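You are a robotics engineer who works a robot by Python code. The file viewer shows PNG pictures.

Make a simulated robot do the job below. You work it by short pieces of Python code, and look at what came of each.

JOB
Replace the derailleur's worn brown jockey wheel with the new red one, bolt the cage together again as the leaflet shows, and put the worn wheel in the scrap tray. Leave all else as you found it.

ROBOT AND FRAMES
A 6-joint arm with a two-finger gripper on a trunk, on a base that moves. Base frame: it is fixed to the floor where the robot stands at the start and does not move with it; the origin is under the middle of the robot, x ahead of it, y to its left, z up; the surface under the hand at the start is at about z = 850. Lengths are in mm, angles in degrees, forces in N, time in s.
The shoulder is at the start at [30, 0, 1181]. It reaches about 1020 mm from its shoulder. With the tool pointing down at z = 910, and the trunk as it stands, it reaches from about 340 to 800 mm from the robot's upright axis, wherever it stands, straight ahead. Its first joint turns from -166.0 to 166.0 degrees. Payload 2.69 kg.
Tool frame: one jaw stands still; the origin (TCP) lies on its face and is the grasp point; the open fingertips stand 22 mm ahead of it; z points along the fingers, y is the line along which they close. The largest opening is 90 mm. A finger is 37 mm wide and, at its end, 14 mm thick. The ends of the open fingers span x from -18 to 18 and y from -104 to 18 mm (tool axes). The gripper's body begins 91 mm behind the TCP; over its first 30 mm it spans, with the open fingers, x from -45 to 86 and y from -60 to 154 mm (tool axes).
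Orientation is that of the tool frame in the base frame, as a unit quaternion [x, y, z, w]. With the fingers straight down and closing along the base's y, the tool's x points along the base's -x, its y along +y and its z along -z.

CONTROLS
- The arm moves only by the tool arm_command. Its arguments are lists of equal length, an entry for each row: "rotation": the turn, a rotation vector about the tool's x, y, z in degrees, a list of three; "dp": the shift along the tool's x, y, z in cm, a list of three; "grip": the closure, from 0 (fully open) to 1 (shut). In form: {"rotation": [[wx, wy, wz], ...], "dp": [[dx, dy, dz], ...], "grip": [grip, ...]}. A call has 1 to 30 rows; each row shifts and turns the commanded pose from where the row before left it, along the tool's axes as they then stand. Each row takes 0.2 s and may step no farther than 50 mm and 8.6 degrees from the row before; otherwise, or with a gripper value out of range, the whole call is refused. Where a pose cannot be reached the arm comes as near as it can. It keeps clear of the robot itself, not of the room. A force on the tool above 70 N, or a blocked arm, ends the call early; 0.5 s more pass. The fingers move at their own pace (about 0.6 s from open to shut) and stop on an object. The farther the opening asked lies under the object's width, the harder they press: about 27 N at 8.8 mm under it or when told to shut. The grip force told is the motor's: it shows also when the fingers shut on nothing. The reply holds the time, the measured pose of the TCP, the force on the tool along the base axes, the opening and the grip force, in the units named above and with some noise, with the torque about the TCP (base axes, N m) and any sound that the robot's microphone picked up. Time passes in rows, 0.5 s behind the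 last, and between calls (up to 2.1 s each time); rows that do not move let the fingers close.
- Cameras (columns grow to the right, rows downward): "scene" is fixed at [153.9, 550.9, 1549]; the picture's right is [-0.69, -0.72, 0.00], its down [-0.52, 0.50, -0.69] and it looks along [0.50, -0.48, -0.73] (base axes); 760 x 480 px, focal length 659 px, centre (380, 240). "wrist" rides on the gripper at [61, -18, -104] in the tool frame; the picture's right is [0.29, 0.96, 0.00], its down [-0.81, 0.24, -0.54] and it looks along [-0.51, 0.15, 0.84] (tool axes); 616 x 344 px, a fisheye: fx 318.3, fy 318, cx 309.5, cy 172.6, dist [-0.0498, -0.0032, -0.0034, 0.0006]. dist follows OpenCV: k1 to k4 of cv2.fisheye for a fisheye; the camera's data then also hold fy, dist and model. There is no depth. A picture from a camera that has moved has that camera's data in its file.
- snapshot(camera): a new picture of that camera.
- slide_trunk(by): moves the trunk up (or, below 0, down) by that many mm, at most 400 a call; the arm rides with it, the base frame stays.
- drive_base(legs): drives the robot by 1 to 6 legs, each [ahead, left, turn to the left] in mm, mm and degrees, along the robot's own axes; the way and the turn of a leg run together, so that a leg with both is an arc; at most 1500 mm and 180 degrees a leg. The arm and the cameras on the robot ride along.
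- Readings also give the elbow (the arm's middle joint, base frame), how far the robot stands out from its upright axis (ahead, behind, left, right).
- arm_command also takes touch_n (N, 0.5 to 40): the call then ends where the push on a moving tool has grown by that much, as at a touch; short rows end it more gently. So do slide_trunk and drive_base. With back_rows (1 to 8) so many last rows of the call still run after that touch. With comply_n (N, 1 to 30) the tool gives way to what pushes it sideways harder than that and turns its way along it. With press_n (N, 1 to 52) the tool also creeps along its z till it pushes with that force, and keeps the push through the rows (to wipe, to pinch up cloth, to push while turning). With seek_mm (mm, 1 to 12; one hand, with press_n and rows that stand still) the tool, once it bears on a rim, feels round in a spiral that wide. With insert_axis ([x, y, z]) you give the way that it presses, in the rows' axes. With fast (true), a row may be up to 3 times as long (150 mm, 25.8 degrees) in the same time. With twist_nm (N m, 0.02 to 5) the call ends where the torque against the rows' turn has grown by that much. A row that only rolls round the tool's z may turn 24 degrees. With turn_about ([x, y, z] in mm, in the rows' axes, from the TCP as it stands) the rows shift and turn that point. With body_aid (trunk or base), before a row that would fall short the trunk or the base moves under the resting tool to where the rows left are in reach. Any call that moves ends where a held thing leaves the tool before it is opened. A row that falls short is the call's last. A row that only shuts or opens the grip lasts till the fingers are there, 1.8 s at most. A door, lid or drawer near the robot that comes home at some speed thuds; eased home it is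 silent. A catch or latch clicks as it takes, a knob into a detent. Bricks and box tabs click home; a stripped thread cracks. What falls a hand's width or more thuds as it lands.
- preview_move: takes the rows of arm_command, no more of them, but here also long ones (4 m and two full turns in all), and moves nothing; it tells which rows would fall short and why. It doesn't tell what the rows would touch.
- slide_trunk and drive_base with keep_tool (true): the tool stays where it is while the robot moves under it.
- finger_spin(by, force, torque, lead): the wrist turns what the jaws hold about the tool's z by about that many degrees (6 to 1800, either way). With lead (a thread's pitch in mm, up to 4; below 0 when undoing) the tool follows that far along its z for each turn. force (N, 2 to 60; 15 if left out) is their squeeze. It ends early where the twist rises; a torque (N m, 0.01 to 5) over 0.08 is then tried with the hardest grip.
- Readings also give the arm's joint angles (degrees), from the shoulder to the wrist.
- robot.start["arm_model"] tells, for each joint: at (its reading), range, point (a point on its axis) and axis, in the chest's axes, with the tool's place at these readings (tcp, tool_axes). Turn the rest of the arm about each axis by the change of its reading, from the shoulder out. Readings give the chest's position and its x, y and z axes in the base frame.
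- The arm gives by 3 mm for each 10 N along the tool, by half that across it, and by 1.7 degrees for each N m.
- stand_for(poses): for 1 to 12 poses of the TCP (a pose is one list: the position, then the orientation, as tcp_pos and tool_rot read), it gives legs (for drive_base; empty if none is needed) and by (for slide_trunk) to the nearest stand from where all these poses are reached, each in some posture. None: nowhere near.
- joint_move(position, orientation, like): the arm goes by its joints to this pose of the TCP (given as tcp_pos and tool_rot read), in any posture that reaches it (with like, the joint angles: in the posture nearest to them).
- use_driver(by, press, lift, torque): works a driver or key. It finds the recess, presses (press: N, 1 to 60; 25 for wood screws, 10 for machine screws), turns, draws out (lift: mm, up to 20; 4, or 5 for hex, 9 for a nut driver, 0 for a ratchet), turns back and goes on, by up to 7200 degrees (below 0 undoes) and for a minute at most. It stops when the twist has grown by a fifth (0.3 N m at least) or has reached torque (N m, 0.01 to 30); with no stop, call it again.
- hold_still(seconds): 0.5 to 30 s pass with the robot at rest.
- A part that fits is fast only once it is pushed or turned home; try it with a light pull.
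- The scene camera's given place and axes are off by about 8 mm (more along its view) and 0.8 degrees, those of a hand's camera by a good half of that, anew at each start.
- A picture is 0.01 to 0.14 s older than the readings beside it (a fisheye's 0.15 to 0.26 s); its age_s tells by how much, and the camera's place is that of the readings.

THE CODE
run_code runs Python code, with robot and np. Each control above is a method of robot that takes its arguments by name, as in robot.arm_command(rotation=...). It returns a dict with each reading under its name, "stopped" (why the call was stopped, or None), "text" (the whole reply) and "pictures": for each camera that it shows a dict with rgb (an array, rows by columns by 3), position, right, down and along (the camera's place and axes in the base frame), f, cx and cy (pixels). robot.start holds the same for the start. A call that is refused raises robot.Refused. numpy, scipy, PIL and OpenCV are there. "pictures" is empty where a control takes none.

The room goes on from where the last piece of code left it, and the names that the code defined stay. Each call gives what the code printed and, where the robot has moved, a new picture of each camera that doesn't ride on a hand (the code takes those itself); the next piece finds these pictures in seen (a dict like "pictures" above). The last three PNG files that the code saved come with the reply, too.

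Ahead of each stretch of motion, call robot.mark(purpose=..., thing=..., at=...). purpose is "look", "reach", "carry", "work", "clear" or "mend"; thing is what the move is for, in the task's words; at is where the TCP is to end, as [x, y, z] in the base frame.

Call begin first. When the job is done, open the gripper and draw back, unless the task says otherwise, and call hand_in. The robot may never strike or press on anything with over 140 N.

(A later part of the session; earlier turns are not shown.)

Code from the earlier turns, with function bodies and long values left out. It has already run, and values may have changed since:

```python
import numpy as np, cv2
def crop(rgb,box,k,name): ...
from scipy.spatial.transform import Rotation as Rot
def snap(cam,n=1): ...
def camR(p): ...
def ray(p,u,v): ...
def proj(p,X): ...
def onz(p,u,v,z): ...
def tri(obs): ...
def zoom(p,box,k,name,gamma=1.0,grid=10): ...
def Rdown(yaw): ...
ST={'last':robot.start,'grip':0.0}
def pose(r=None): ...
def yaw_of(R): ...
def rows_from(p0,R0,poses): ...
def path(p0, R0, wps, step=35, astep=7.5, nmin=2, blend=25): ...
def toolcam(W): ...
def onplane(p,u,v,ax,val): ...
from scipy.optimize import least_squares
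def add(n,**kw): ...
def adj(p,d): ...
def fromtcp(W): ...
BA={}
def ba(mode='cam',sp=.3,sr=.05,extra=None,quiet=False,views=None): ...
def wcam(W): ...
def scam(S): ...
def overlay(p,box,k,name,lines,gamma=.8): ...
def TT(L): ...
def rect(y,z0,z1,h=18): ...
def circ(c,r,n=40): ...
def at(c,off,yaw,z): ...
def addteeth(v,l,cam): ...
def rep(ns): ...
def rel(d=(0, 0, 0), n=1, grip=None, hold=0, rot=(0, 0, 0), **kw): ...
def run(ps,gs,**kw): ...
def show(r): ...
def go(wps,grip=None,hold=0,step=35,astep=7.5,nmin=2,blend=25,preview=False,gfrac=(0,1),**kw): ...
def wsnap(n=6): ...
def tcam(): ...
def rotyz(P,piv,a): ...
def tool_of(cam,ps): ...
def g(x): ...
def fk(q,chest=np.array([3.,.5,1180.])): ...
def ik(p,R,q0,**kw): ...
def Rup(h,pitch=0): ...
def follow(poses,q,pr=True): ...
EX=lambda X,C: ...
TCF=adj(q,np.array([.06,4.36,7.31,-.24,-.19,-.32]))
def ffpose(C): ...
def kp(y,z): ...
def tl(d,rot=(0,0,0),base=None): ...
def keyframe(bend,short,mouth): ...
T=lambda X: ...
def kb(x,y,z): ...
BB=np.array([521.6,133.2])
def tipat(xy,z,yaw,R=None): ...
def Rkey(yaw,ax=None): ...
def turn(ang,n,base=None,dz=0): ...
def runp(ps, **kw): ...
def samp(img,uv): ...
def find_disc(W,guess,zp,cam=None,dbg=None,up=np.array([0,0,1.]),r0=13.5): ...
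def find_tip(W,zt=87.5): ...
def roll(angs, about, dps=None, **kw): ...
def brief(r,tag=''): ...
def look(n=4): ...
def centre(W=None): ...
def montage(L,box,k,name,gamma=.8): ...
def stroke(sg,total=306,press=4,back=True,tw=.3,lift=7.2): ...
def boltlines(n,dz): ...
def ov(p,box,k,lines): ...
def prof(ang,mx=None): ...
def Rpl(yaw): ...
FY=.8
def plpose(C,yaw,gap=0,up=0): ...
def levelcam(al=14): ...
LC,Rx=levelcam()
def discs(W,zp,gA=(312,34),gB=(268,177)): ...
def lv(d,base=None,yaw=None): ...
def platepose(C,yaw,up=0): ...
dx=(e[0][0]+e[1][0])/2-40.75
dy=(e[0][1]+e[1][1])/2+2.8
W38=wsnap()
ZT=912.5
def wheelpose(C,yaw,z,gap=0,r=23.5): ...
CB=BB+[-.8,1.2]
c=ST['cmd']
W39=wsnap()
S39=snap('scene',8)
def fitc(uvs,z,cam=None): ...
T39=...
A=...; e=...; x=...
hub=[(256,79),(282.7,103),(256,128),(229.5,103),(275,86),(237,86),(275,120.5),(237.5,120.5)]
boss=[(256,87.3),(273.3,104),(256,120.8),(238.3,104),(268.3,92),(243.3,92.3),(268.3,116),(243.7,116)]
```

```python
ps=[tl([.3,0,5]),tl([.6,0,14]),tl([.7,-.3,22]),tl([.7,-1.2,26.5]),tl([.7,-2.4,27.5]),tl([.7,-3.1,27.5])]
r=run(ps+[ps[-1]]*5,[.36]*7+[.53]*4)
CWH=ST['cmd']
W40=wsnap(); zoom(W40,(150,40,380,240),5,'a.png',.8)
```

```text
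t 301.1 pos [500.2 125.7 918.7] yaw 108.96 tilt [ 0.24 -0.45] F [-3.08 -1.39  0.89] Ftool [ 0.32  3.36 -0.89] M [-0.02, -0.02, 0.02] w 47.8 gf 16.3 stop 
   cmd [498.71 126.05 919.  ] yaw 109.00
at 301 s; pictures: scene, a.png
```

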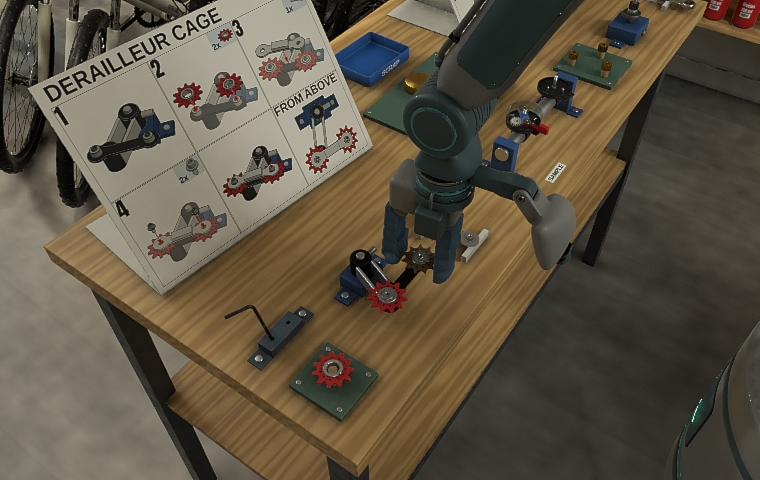

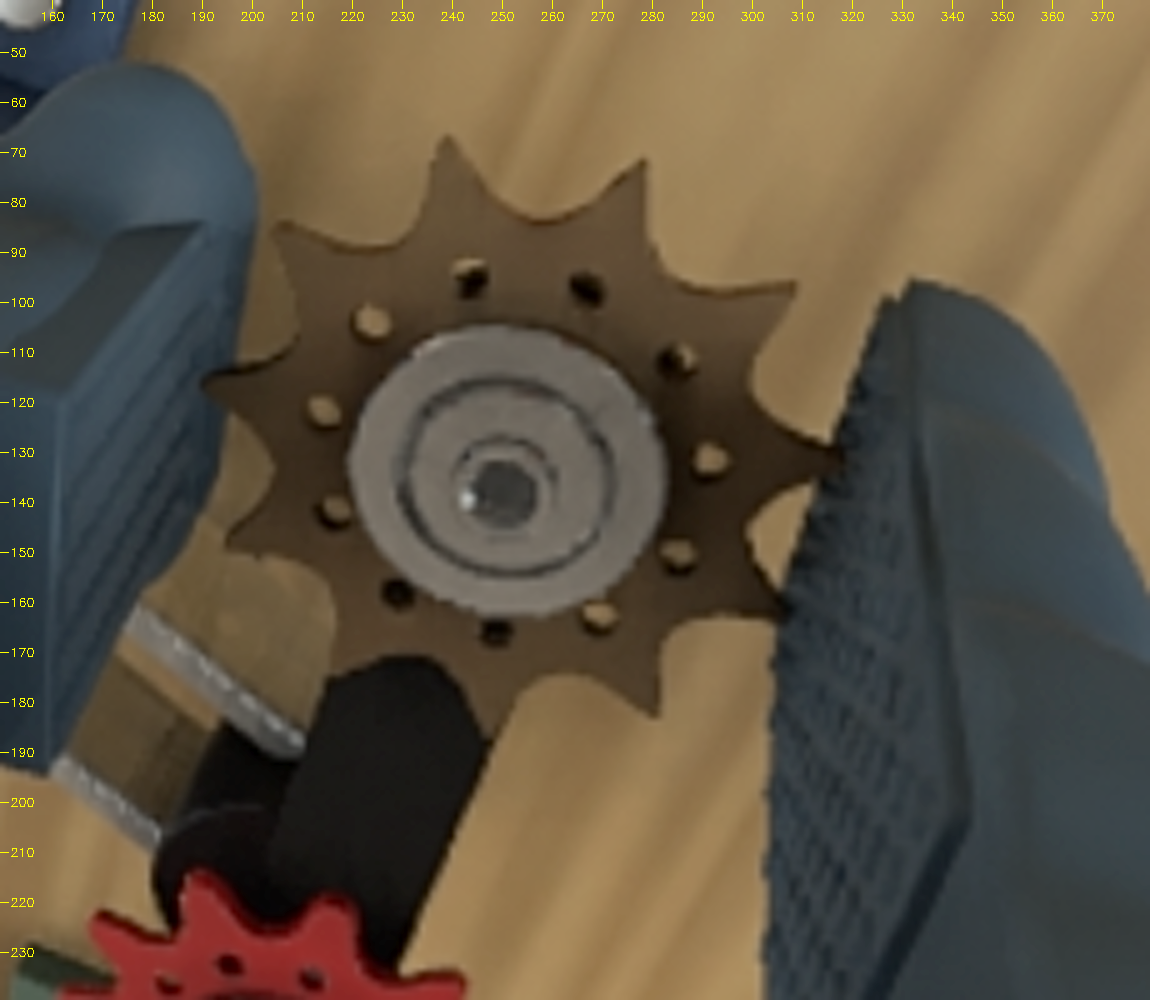

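```python
robot.mark(purpose='carry',thing='worn brown jockey wheel, set aside on the holder until the cage is bolted',at=[571,287,877])
r=go([tl([.05,.6,-.5]),tl([.05,.6,-16])],step=1.8,blend=0,touch_n=9)
W41=wsnap(); zoom(W41,(150,40,380,240),5,'a.png',.8)
```

```text
t 304.2 pos [499.5 125.7 934.5] yaw 108.97 tilt [ 0.31 -0.36] F [0.2 0.  0.7] Ftool [ 0.07 -0.19 -0.7 ] M [-0.01, 0.0, 0.0] w 47.8 gf 15.8 stop 
   cmd [498.16 125.81 935.  ] yaw 109.00
at 304 s; pictures: scene, a.png
```

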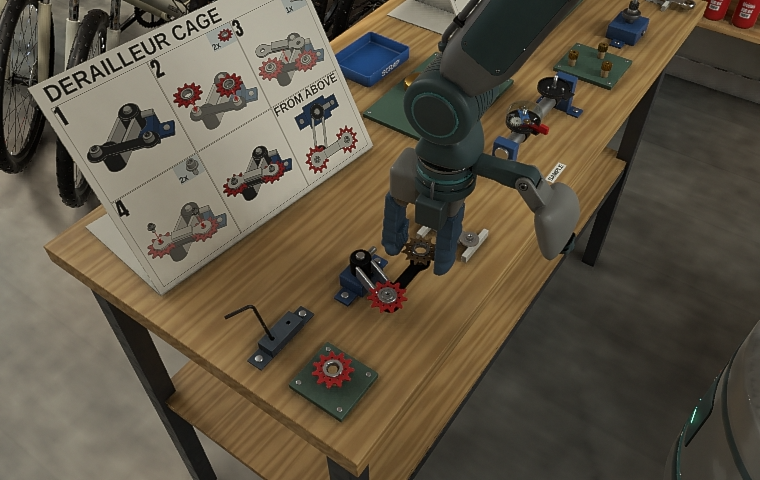

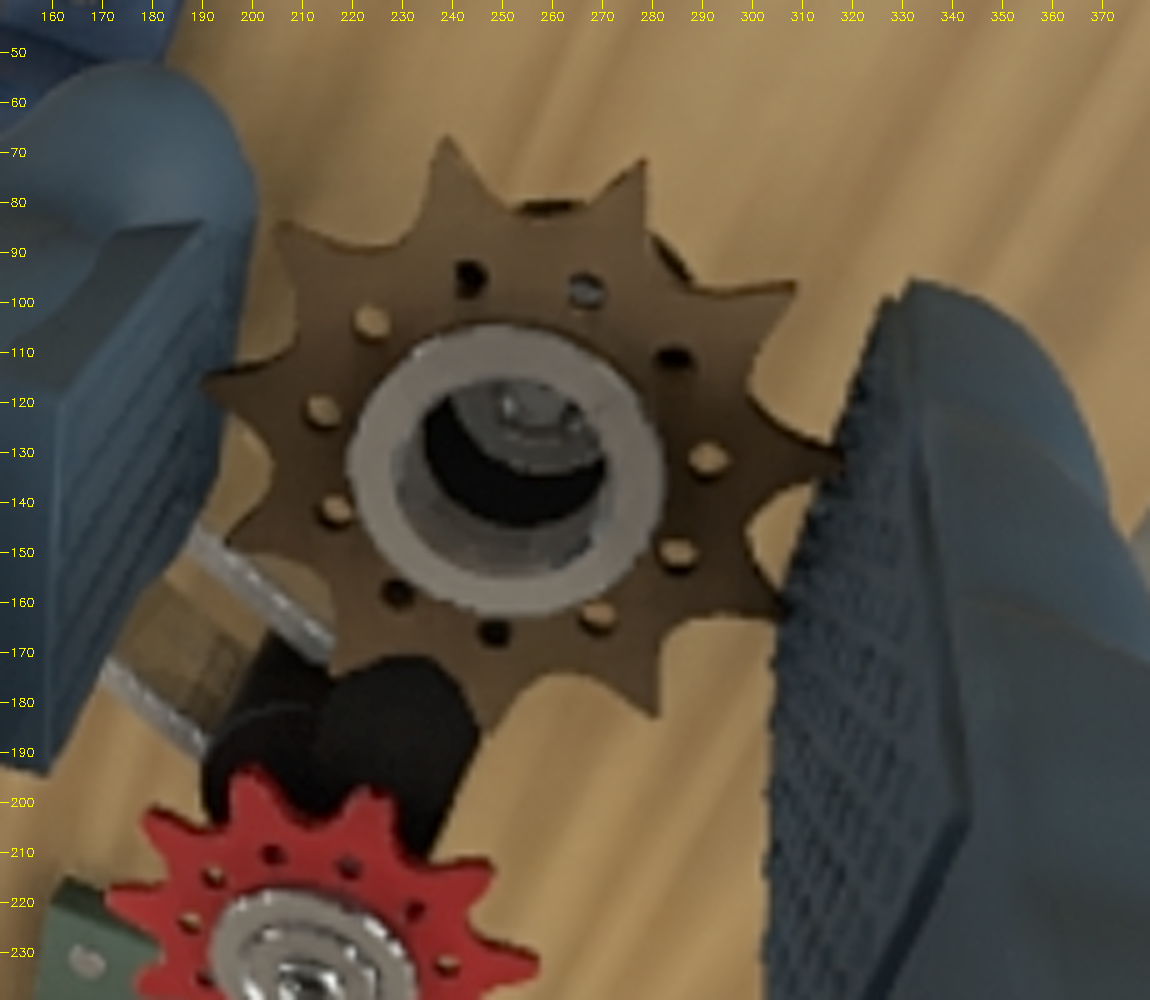

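```python
PK=np.array([593.5,295.3]); WIN=np.array([-.3,-22.8,0])
def wp(C,yaw,z): R=Rdown(yaw); return (np.r_[C[:2],z]-R.apply(WIN),R)
c=ST['cmd']
r=go([(c[0]+[0,0,22],c[1]),wp([575,262],103,958),wp(PK,100.6,935),wp(PK,100.6,888)],step=32,hold=2)
W42=wsnap(); S42=snap('scene',6); zoom(W42,(150,0,380,240),5,'a.png',.7); zoom(S42,(215,270,345,380),8,'b.png',.7)
```

```text
t 306.7 pos [573.  290.1 887.6] yaw 100.55 tilt [ 0.43 -0.2 ] F [ 0.1   0.06 -0.18] Ftool [-0.04 -0.11  0.18] M [0.0, 0.04, 0.01] w 47.8 gf 15.8 stop 
   cmd [571.14 290.81 888.  ] yaw 100.60
at 307 s; pictures: scene, a.png, b.png
```

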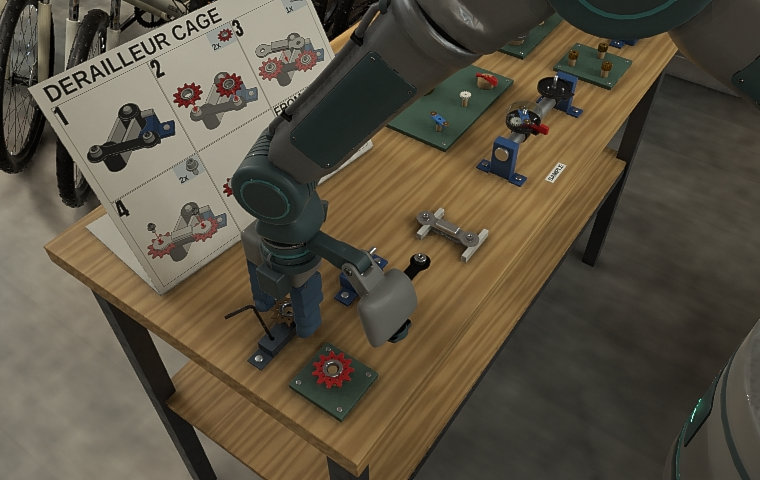

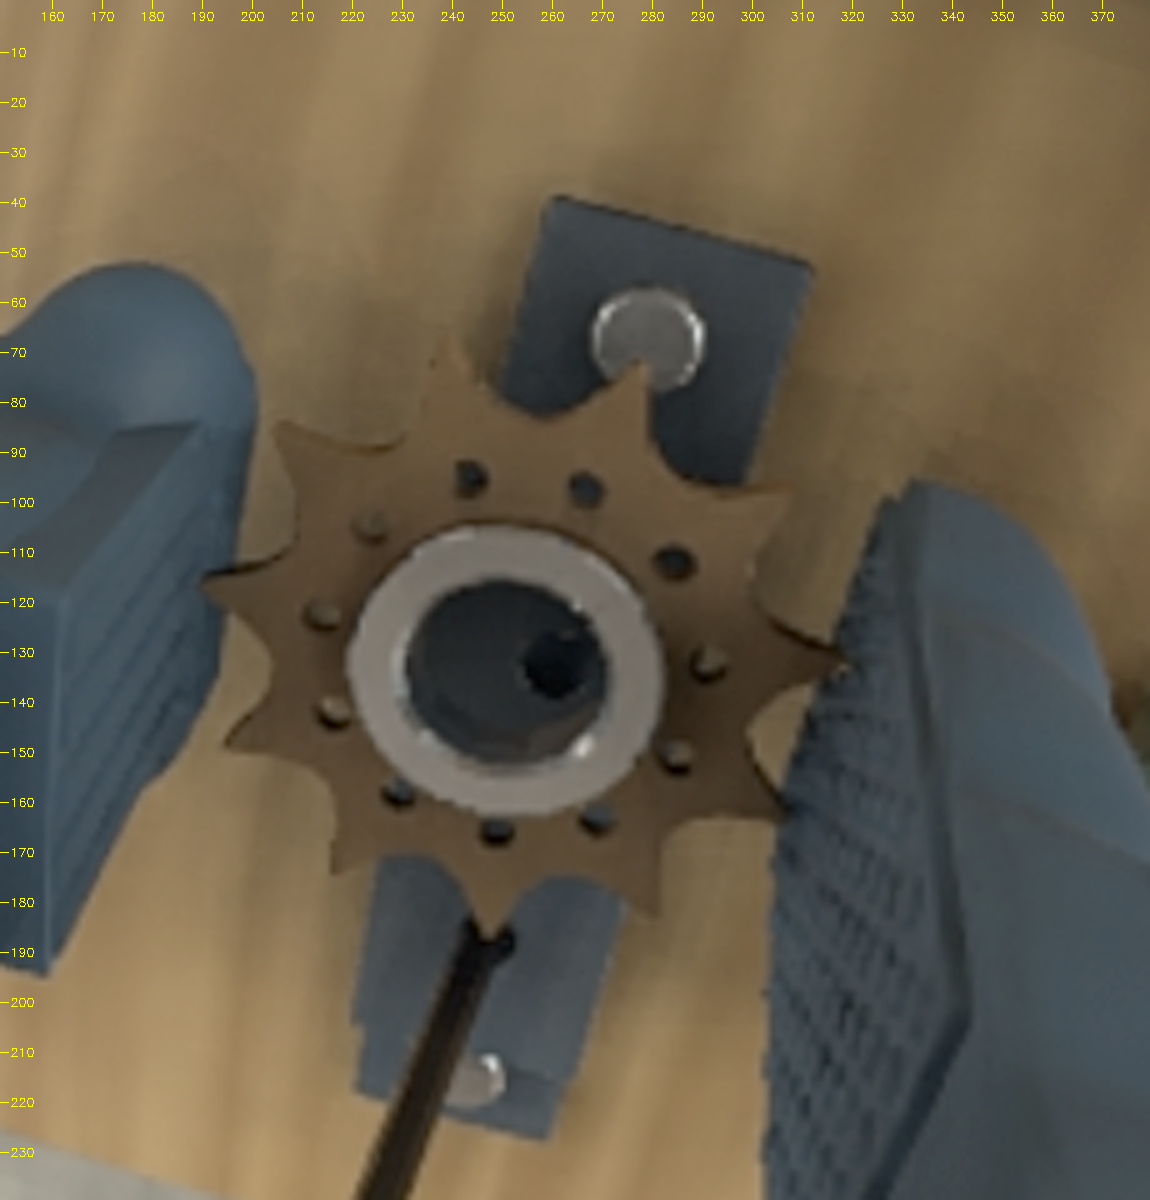

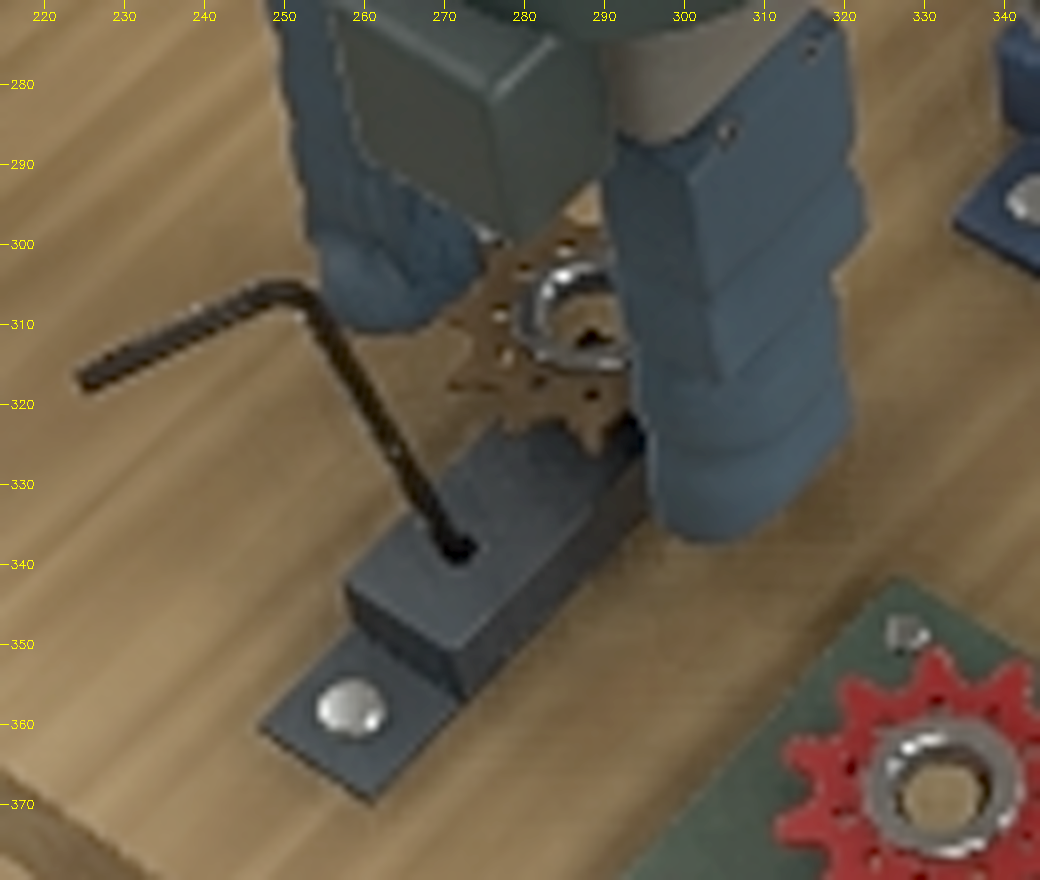

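```python
h1=onplane(TCF,261,132.3,2,22); wc=fitc([(239,66.3),(279,71),(309,96),(318.5,131.5),(281.3,183.3),(247,187),(215.5,174),(194.3,149),(189.5,116.3),(204.7,84)],6)[0]; print(h1,wc)
dx=h1[0]+5.3-wc[0]; dy=h1[1]-wc[1]; print(dx,dy)
c=ST['cmd']
r=go([tl([dx,dy,5]),tl([dx,dy,15])],step=1.8,blend=0,touch_n=2.2); print('sank',c[0][2]-ST['cmd'][0][2])
W43=wsnap(); zoom(W43,(150,0,380,240),5,'a.png',.7)
cS=BA['C']['S']; NT=[(331.5,351),(342,352.3),(351,359),(354,369.5),(350,380),(340,386.5),(328,387.5),(317,383),(311.5,373),(312.5,362.5),(320,354)]
x,A,e=fitc(NT,878.3,cS); an=np.degrees(np.arctan2(A[:,1]-x[1],A[:,0]-x[0])); ph=np.degrees(np.angle(np.exp(1j*np.radians(an)*11).mean()))/11; print(x,e,ph,BA['P']['newwheel'],[round((ph+16.36+32.727*k-90),1) for k in range(4,8)])
```

```text
[ -7.8 -18.6  22. ] [ -0.48 -21.65  25.38]
-2.021385021693959 3.047909441679458
t 309.3 pos [570.4 290.9 877.1] yaw 100.71 tilt [ 0.35 -0.29] F [ 0.6 -0.5  0.7] Ftool [ 0.61 -0.5  -0.69] M [0.02, 0.02, 0.01] w 47.8 gf 16.2 stop stopped in row 11: the force on the tool changed by as much as was ask
   cmd [567.78 292.24 877.09] yaw 100.60
sank 10.909909909909857
[494.36 309.6   25.46] 0.7120456405926845 -5.175667261265615 [494.36 309.55 880.66] [np.float64(52.1), np.float64(84.8), np.float64(117.5), np.float64(150.3)]
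at 309 s; pictures: scene, a.png
```

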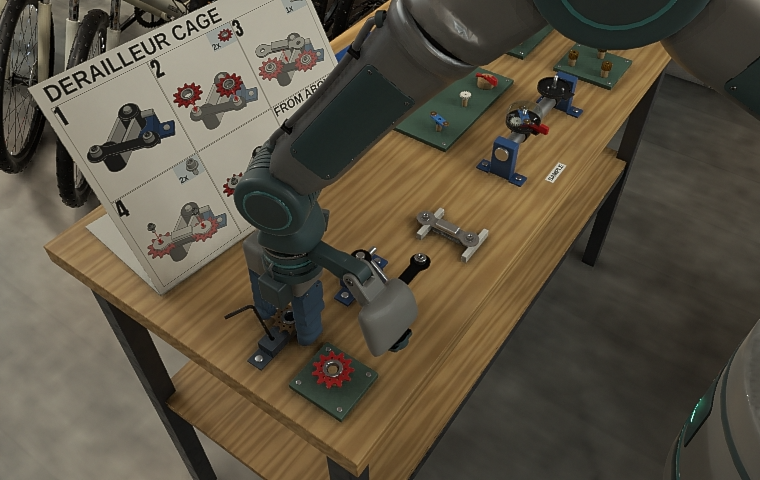

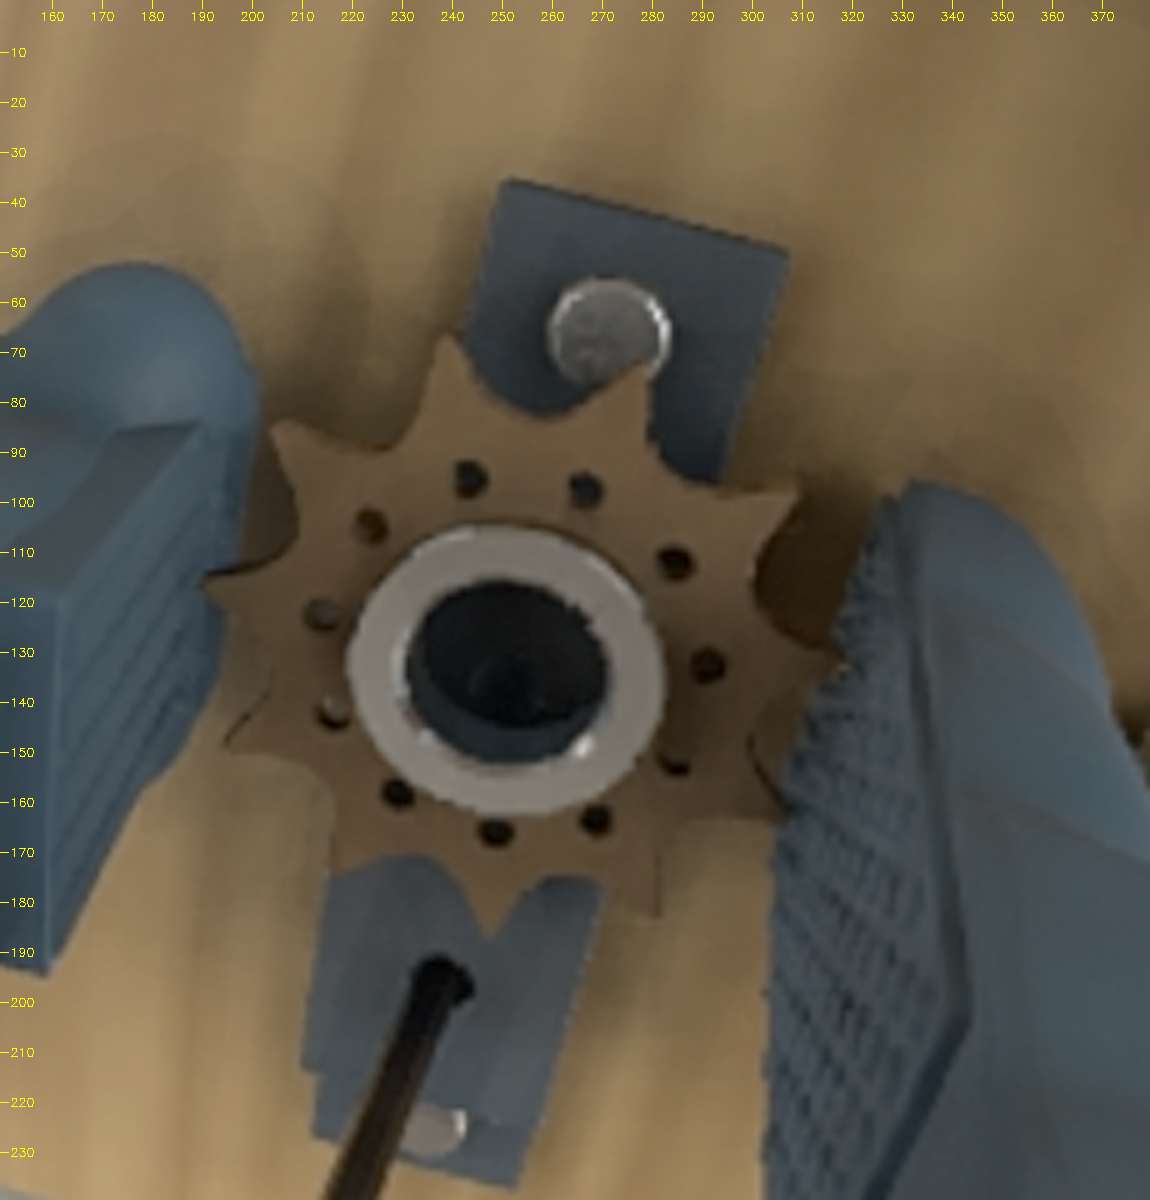

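```python
CPARK=ST['cmd']; CPARKr=pose()
robot.mark(purpose='clear',thing='worn brown jockey wheel',at=tl([0,3,-35])[0].round(0).tolist())
r=run([tl([0,0,-.3]),tl([0,1,-.3]),tl([0,2.5,-1]),tl([0,3.5,-7]),tl([0,3.5,-20]),tl([2,3.5,-32])],[.36]*6)
NW=np.array([494.4,309.6])+[-1.5,1.]; ZN=877.8
robot.mark(purpose='reach',thing='new red jockey wheel',at=wheelpose(NW,117.5,ZN+6)[0].round(0).tolist())
r=go([(np.array([555,276,922.]),Rdown(100.6)),(np.array([505,276,926.]),Rdown(104)),wheelpose(NW,117.5,ZN+44,4,24),wheelpose(NW,117.5,ZN+34,4,24)],hold=2,step=30,blend=18)
W44=wsnap(); S44=snap('scene',6); zoom(W44,(150,20,380,240),5,'a.png',.8); zoom(S44,(215,270,345,380),8,'b.png',.7)
```

```text
t 311.4 pos [565.6 290.3 907.9] yaw 100.55 tilt [ 0.51 -0.28] F [0.4 0.2 0.6] Ftool [-0.12 -0.43 -0.6 ] M [0.01, 0.03, -0.02] w 57.6 gf 0.1 stop 
   cmd [564.7  289.63 909.09] yaw 100.60
t 313.2 pos [472.  297.3 910.3] yaw 117.48 tilt [ 0.49 -0.3 ] F [ 0.09 -0.03 -0.25] Ftool [ 0.07 -0.06  0.25] M [0.01, 0.02, 0.02] w 57.6 gf 0.0 stop 
   cmd [468.77 298.04 911.8 ] yaw 117.50
at 313 s; pictures: scene, a.png, b.png
```

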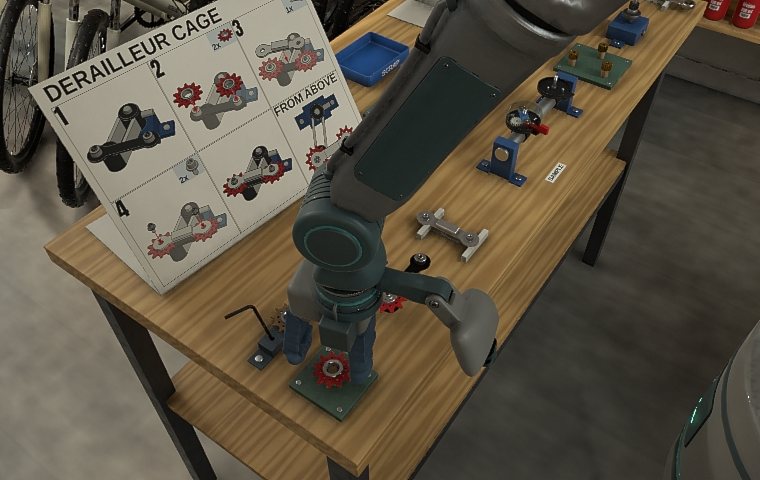

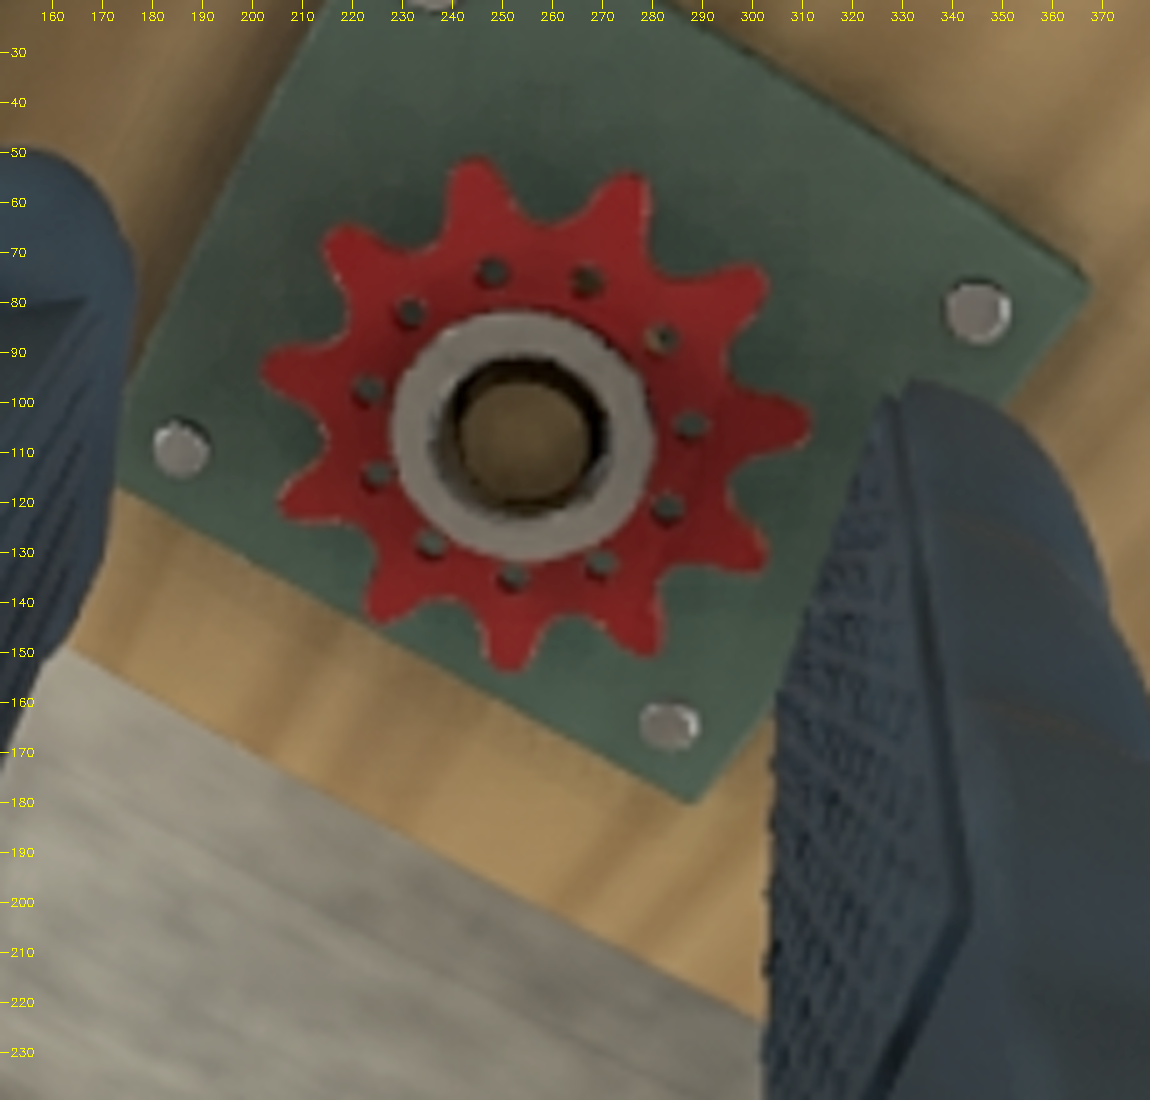

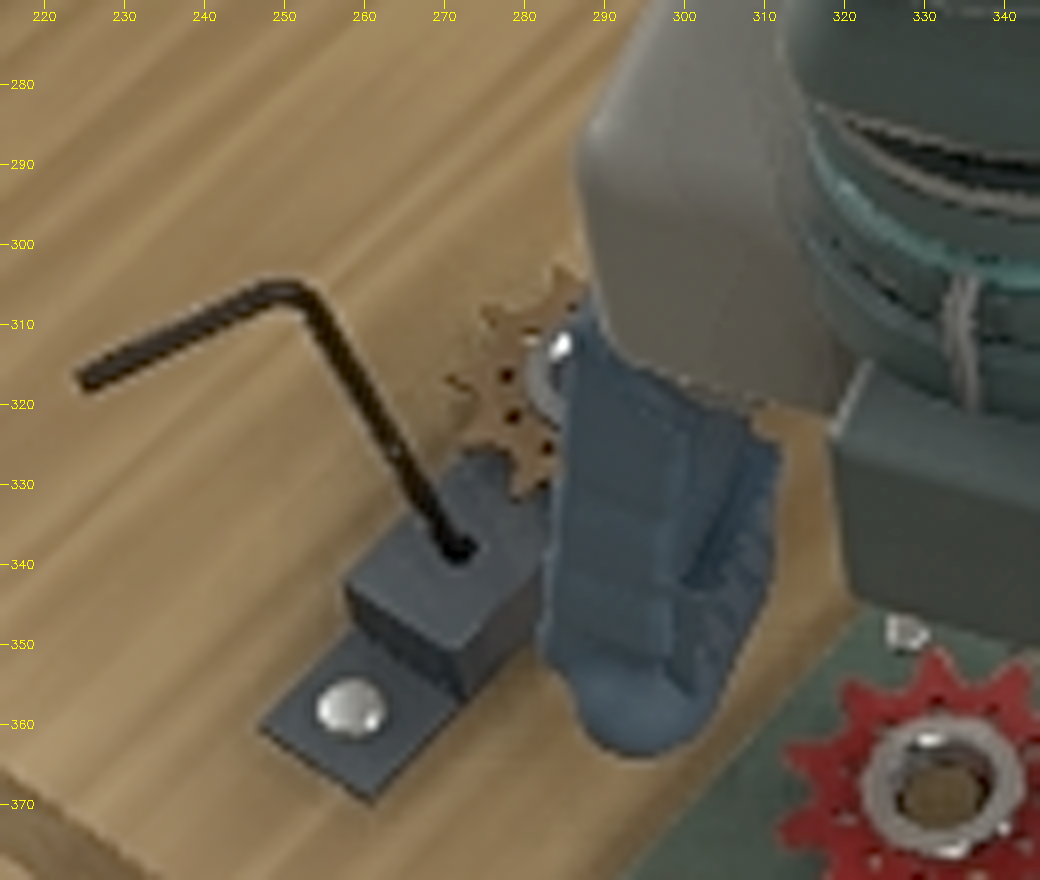

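```python
T44=[(243.5,50.7),(277.3,54.3),(302.3,74),(312,104.7),(302.7,132),(280,150.7),(251.5,154),(224,143.7),(205,121.3),(201.3,93),(215,66)]
x,A,e=fitc(T44,33); print(x,e); print(fitc([(254,82),(280.7,106.5),(254,131.7),(227.7,106.5),(273,89),(235,89),(273,124),(235,124)],30.8)[::2]); print(A[[3,4,9]])
gap=3-A[[3,4],1].mean()-.5; dx=x[0]
ps=[tl([dx*.5,0,5]),tl([dx,0,14]),tl([dx,-.3,22]),tl([dx,-gap*.4,26.5]),tl([dx,-gap*.8,27.5]),tl([dx,-gap,27.5])]
r=run(ps+[ps[-1]]*5,[.36]*7+[.53]*4)
W45=wsnap(); zoom(W45,(150,40,380,240),5,'a.png',.8)
```

```text
[ -0.8  -24.85  25.7 ] 0.1848431038105005
(array([ -1.1 , -24.84,  12.04]), np.float64(0.316139889342141))
[[  6.53  -0.15]
 [ -7.67  -0.27]
 [ -1.26 -50.54]]
t 315.7 pos [472.9 299.3 883.9] yaw 117.42 tilt [ 0.51 -0.04] F [-0.22  0.34  0.14] Ftool [-0.4   0.04 -0.14] M [-0.02, 0.05, -0.04] w 47.6 gf 15.6 stop 
   cmd [470.8 300.  884.3] yaw 117.50
at 316 s; pictures: scene, a.png
```

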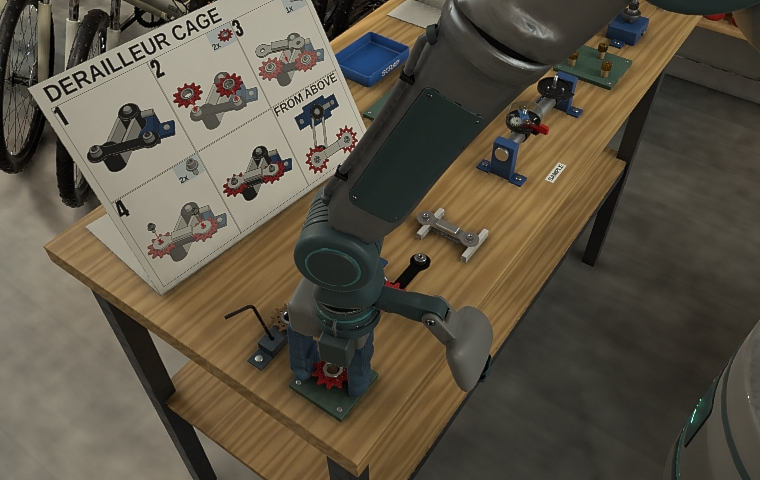

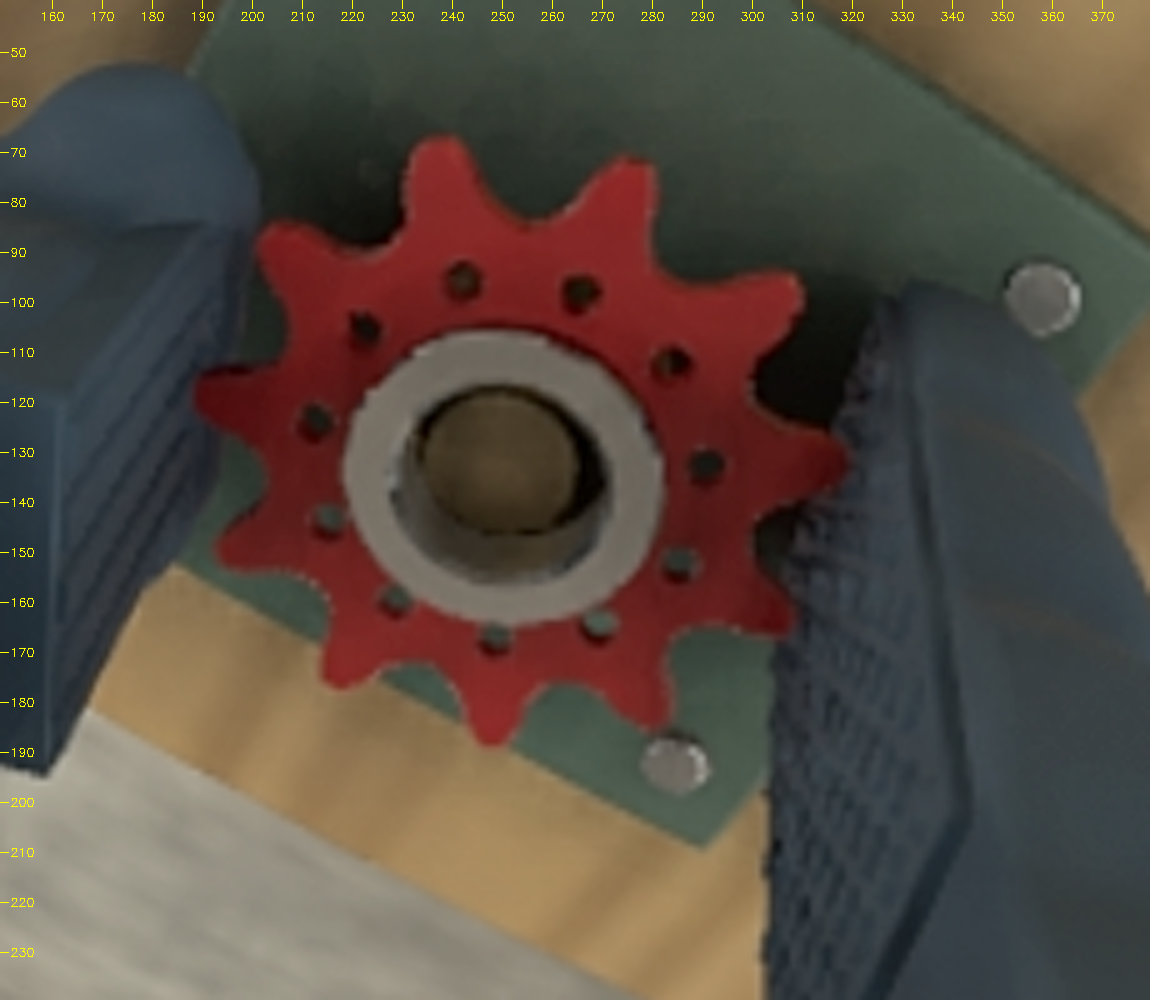

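```python
robot.mark(purpose='carry',thing='new red jockey wheel onto the empty boss',at=[499,126,919])
c=ST['cmd']; r=go([tl([0,0,-12])],step=4,touch_n=9)
hv=(np.array([498.16,125.81,935.]),Rdown(109))
r=go([(c[0]+[0,0,62],c[1]),(np.array([482,215,960.]),Rdown(113)),(hv[0]+[0,0,24],hv[1]),hv],step=32,hold=2)
W46=wsnap(); zoom(W46,(150,40,380,240),5,'a.png',.7)
montage([W41,W46],(215,100,290,170),9,'b.png',.6)
```

```text
t 317.1 pos [472.5 299.5 895.2] yaw 117.42 tilt [ 0.51 -0.04] F [ 0.5 -0.1  0.4] Ftool [ 0.32 -0.4  -0.4 ] M [0.03, 0.03, 0.01] w 47.6 gf 15.8 stop 
   cmd [470.8 300.  896.3] yaw 117.50
t 319.8 pos [499.8 125.  933.9] yaw 108.96 tilt [ 0.21 -0.29] F [ 0.1  -0.12 -0.39] Ftool [ 0.14 -0.05  0.39] M [-0.02, -0.04, 0.04] w 47.6 gf 16.5 stop 
   cmd [498.16 125.81 935.  ] yaw 109.00
at 320 s; pictures: scene, a.png, b.png
```

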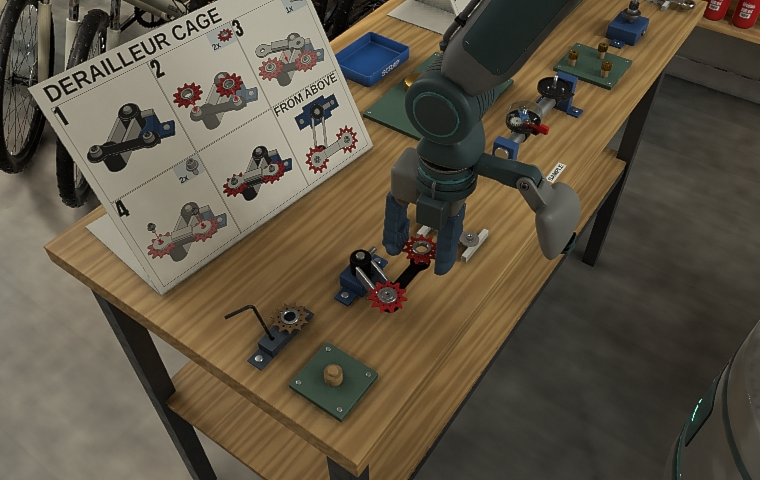

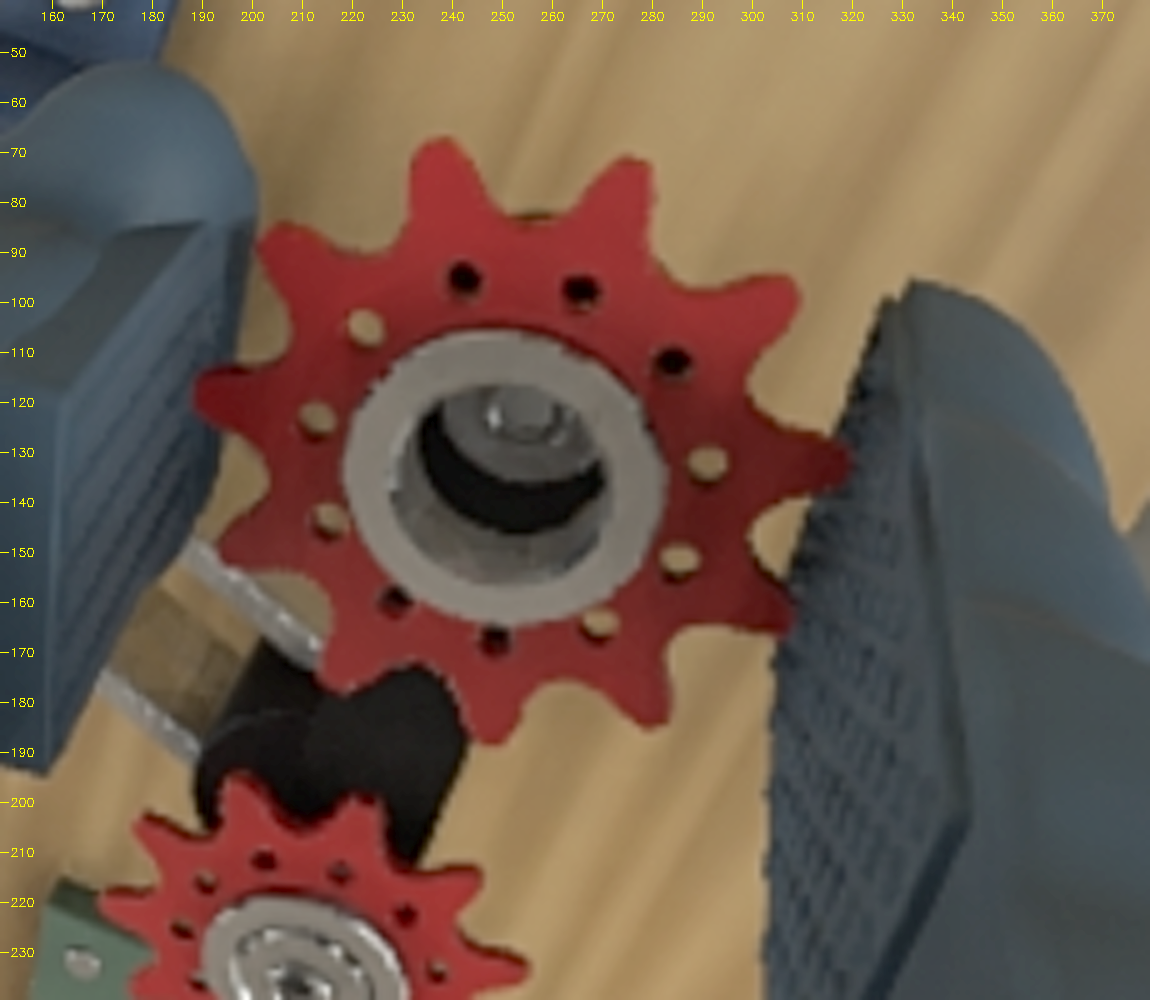

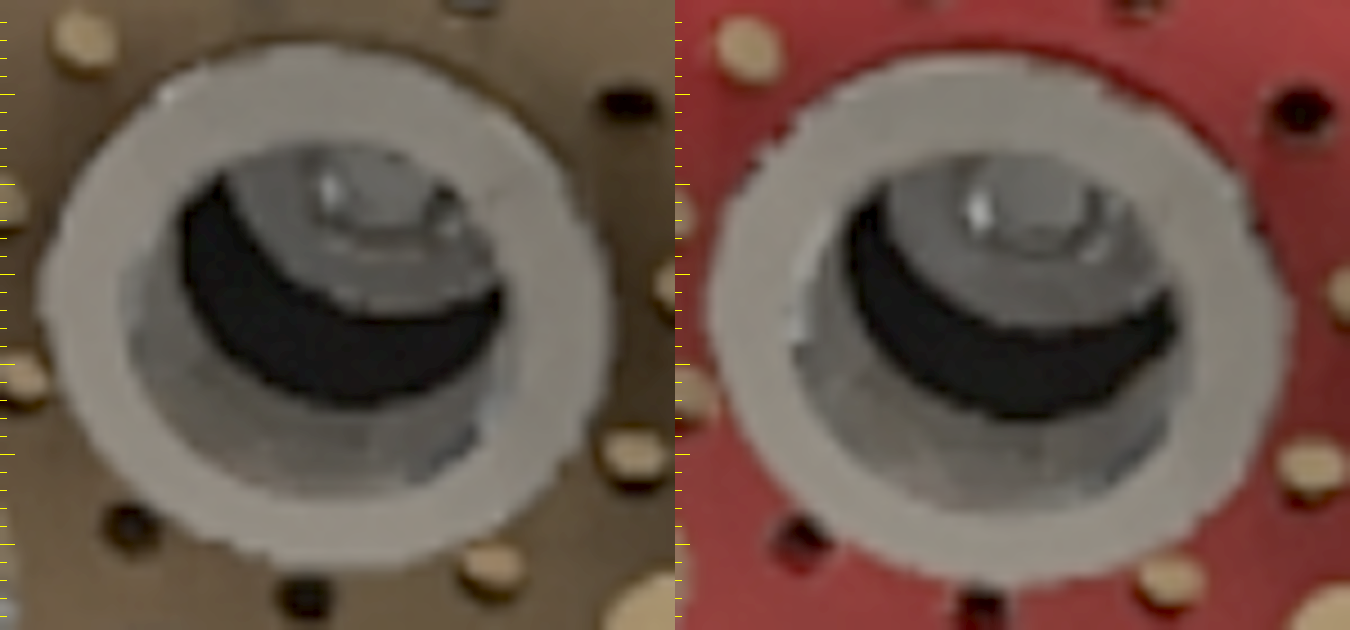

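```python
a=onplane(TCF,257.3,121.2,2,17.7)-onplane(TCF,250.7,133.5,2,3.2); b=onplane(TCF,255.1,122.6,2,17.1)-onplane(TCF,250.4,134.8,2,3.0); print(a,b)
o=b-a*.5; c=ST['cmd']
r=go([tl([o[0],o[1],4]),tl([o[0],o[1],19])],step=1.5,blend=0,touch_n=4); print('sank',c[0][2]-ST['cmd'][0][2])
W47=wsnap(); montage([W40,W47],(215,100,290,170),9,'b.png',.6)
```

```text
[-1.29  0.56 14.5 ] [-1.42 -0.16 14.1 ]
t 323.0 pos [500.1 126.5 916.3] yaw 108.96 tilt [ 0.21 -0.29] F [-1.4 -1.1  0.9] Ftool [ 0.59  1.68 -0.9 ] M [0.01, 0.03, 0.01] w 47.6 gf 15.4 stop 
   cmd [498.33 126.69 916.  ] yaw 109.00
sank 19.0
at 323 s; pictures: scene, b.png
```

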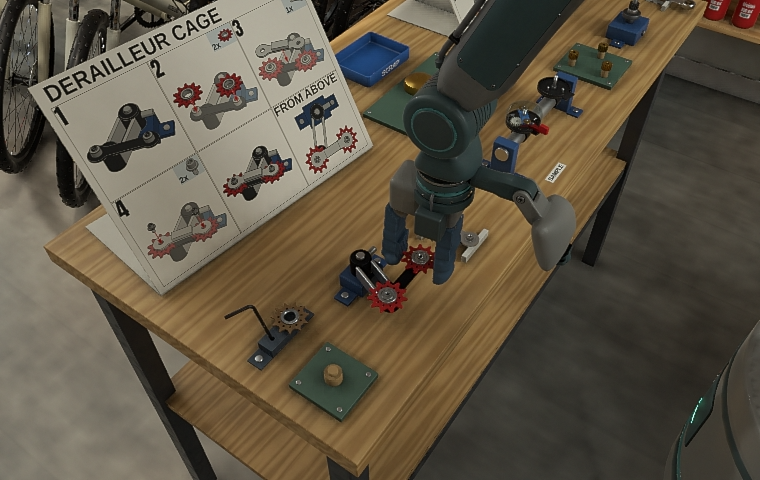

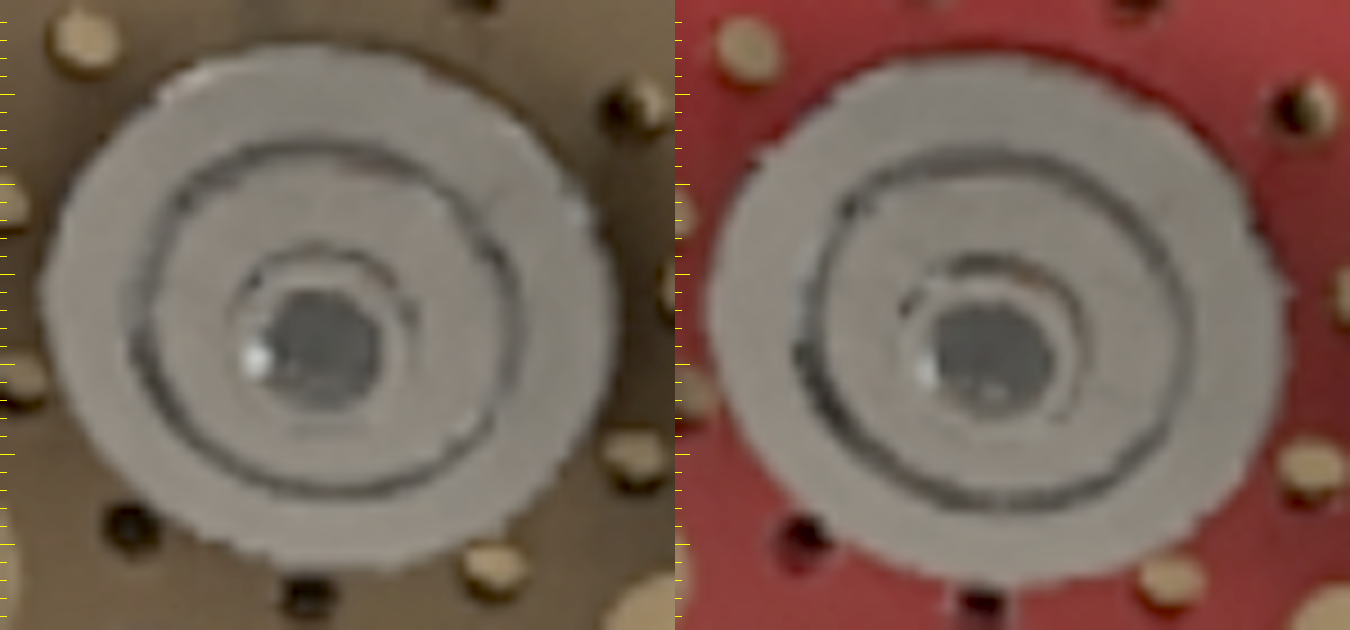

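```python
robot.mark(purpose='work',thing='press the new wheel home',at=ST['cmd'][0].round(0).tolist())
r=go([tl([.05,.25,3])],step=.8,touch_n=4)
W47=wsnap(); montage([W40,W47],(215,100,290,170),9,'b.png',.6)
```

```text
t 324.4 pos [500.1 126.5 916.1] yaw 108.96 tilt [ 0.21 -0.29] F [-1.4  0.2  2.2] Ftool [-0.63  1.25 -2.21] M [0.03, 0.0, 0.03] w 47.6 gf 15.5 stop stopped in row 4: the force on the tool changed by as much as was aske
   cmd [498.33 126.69 916.  ] yaw 109.00
at 324 s; pictures: scene, b.png
```

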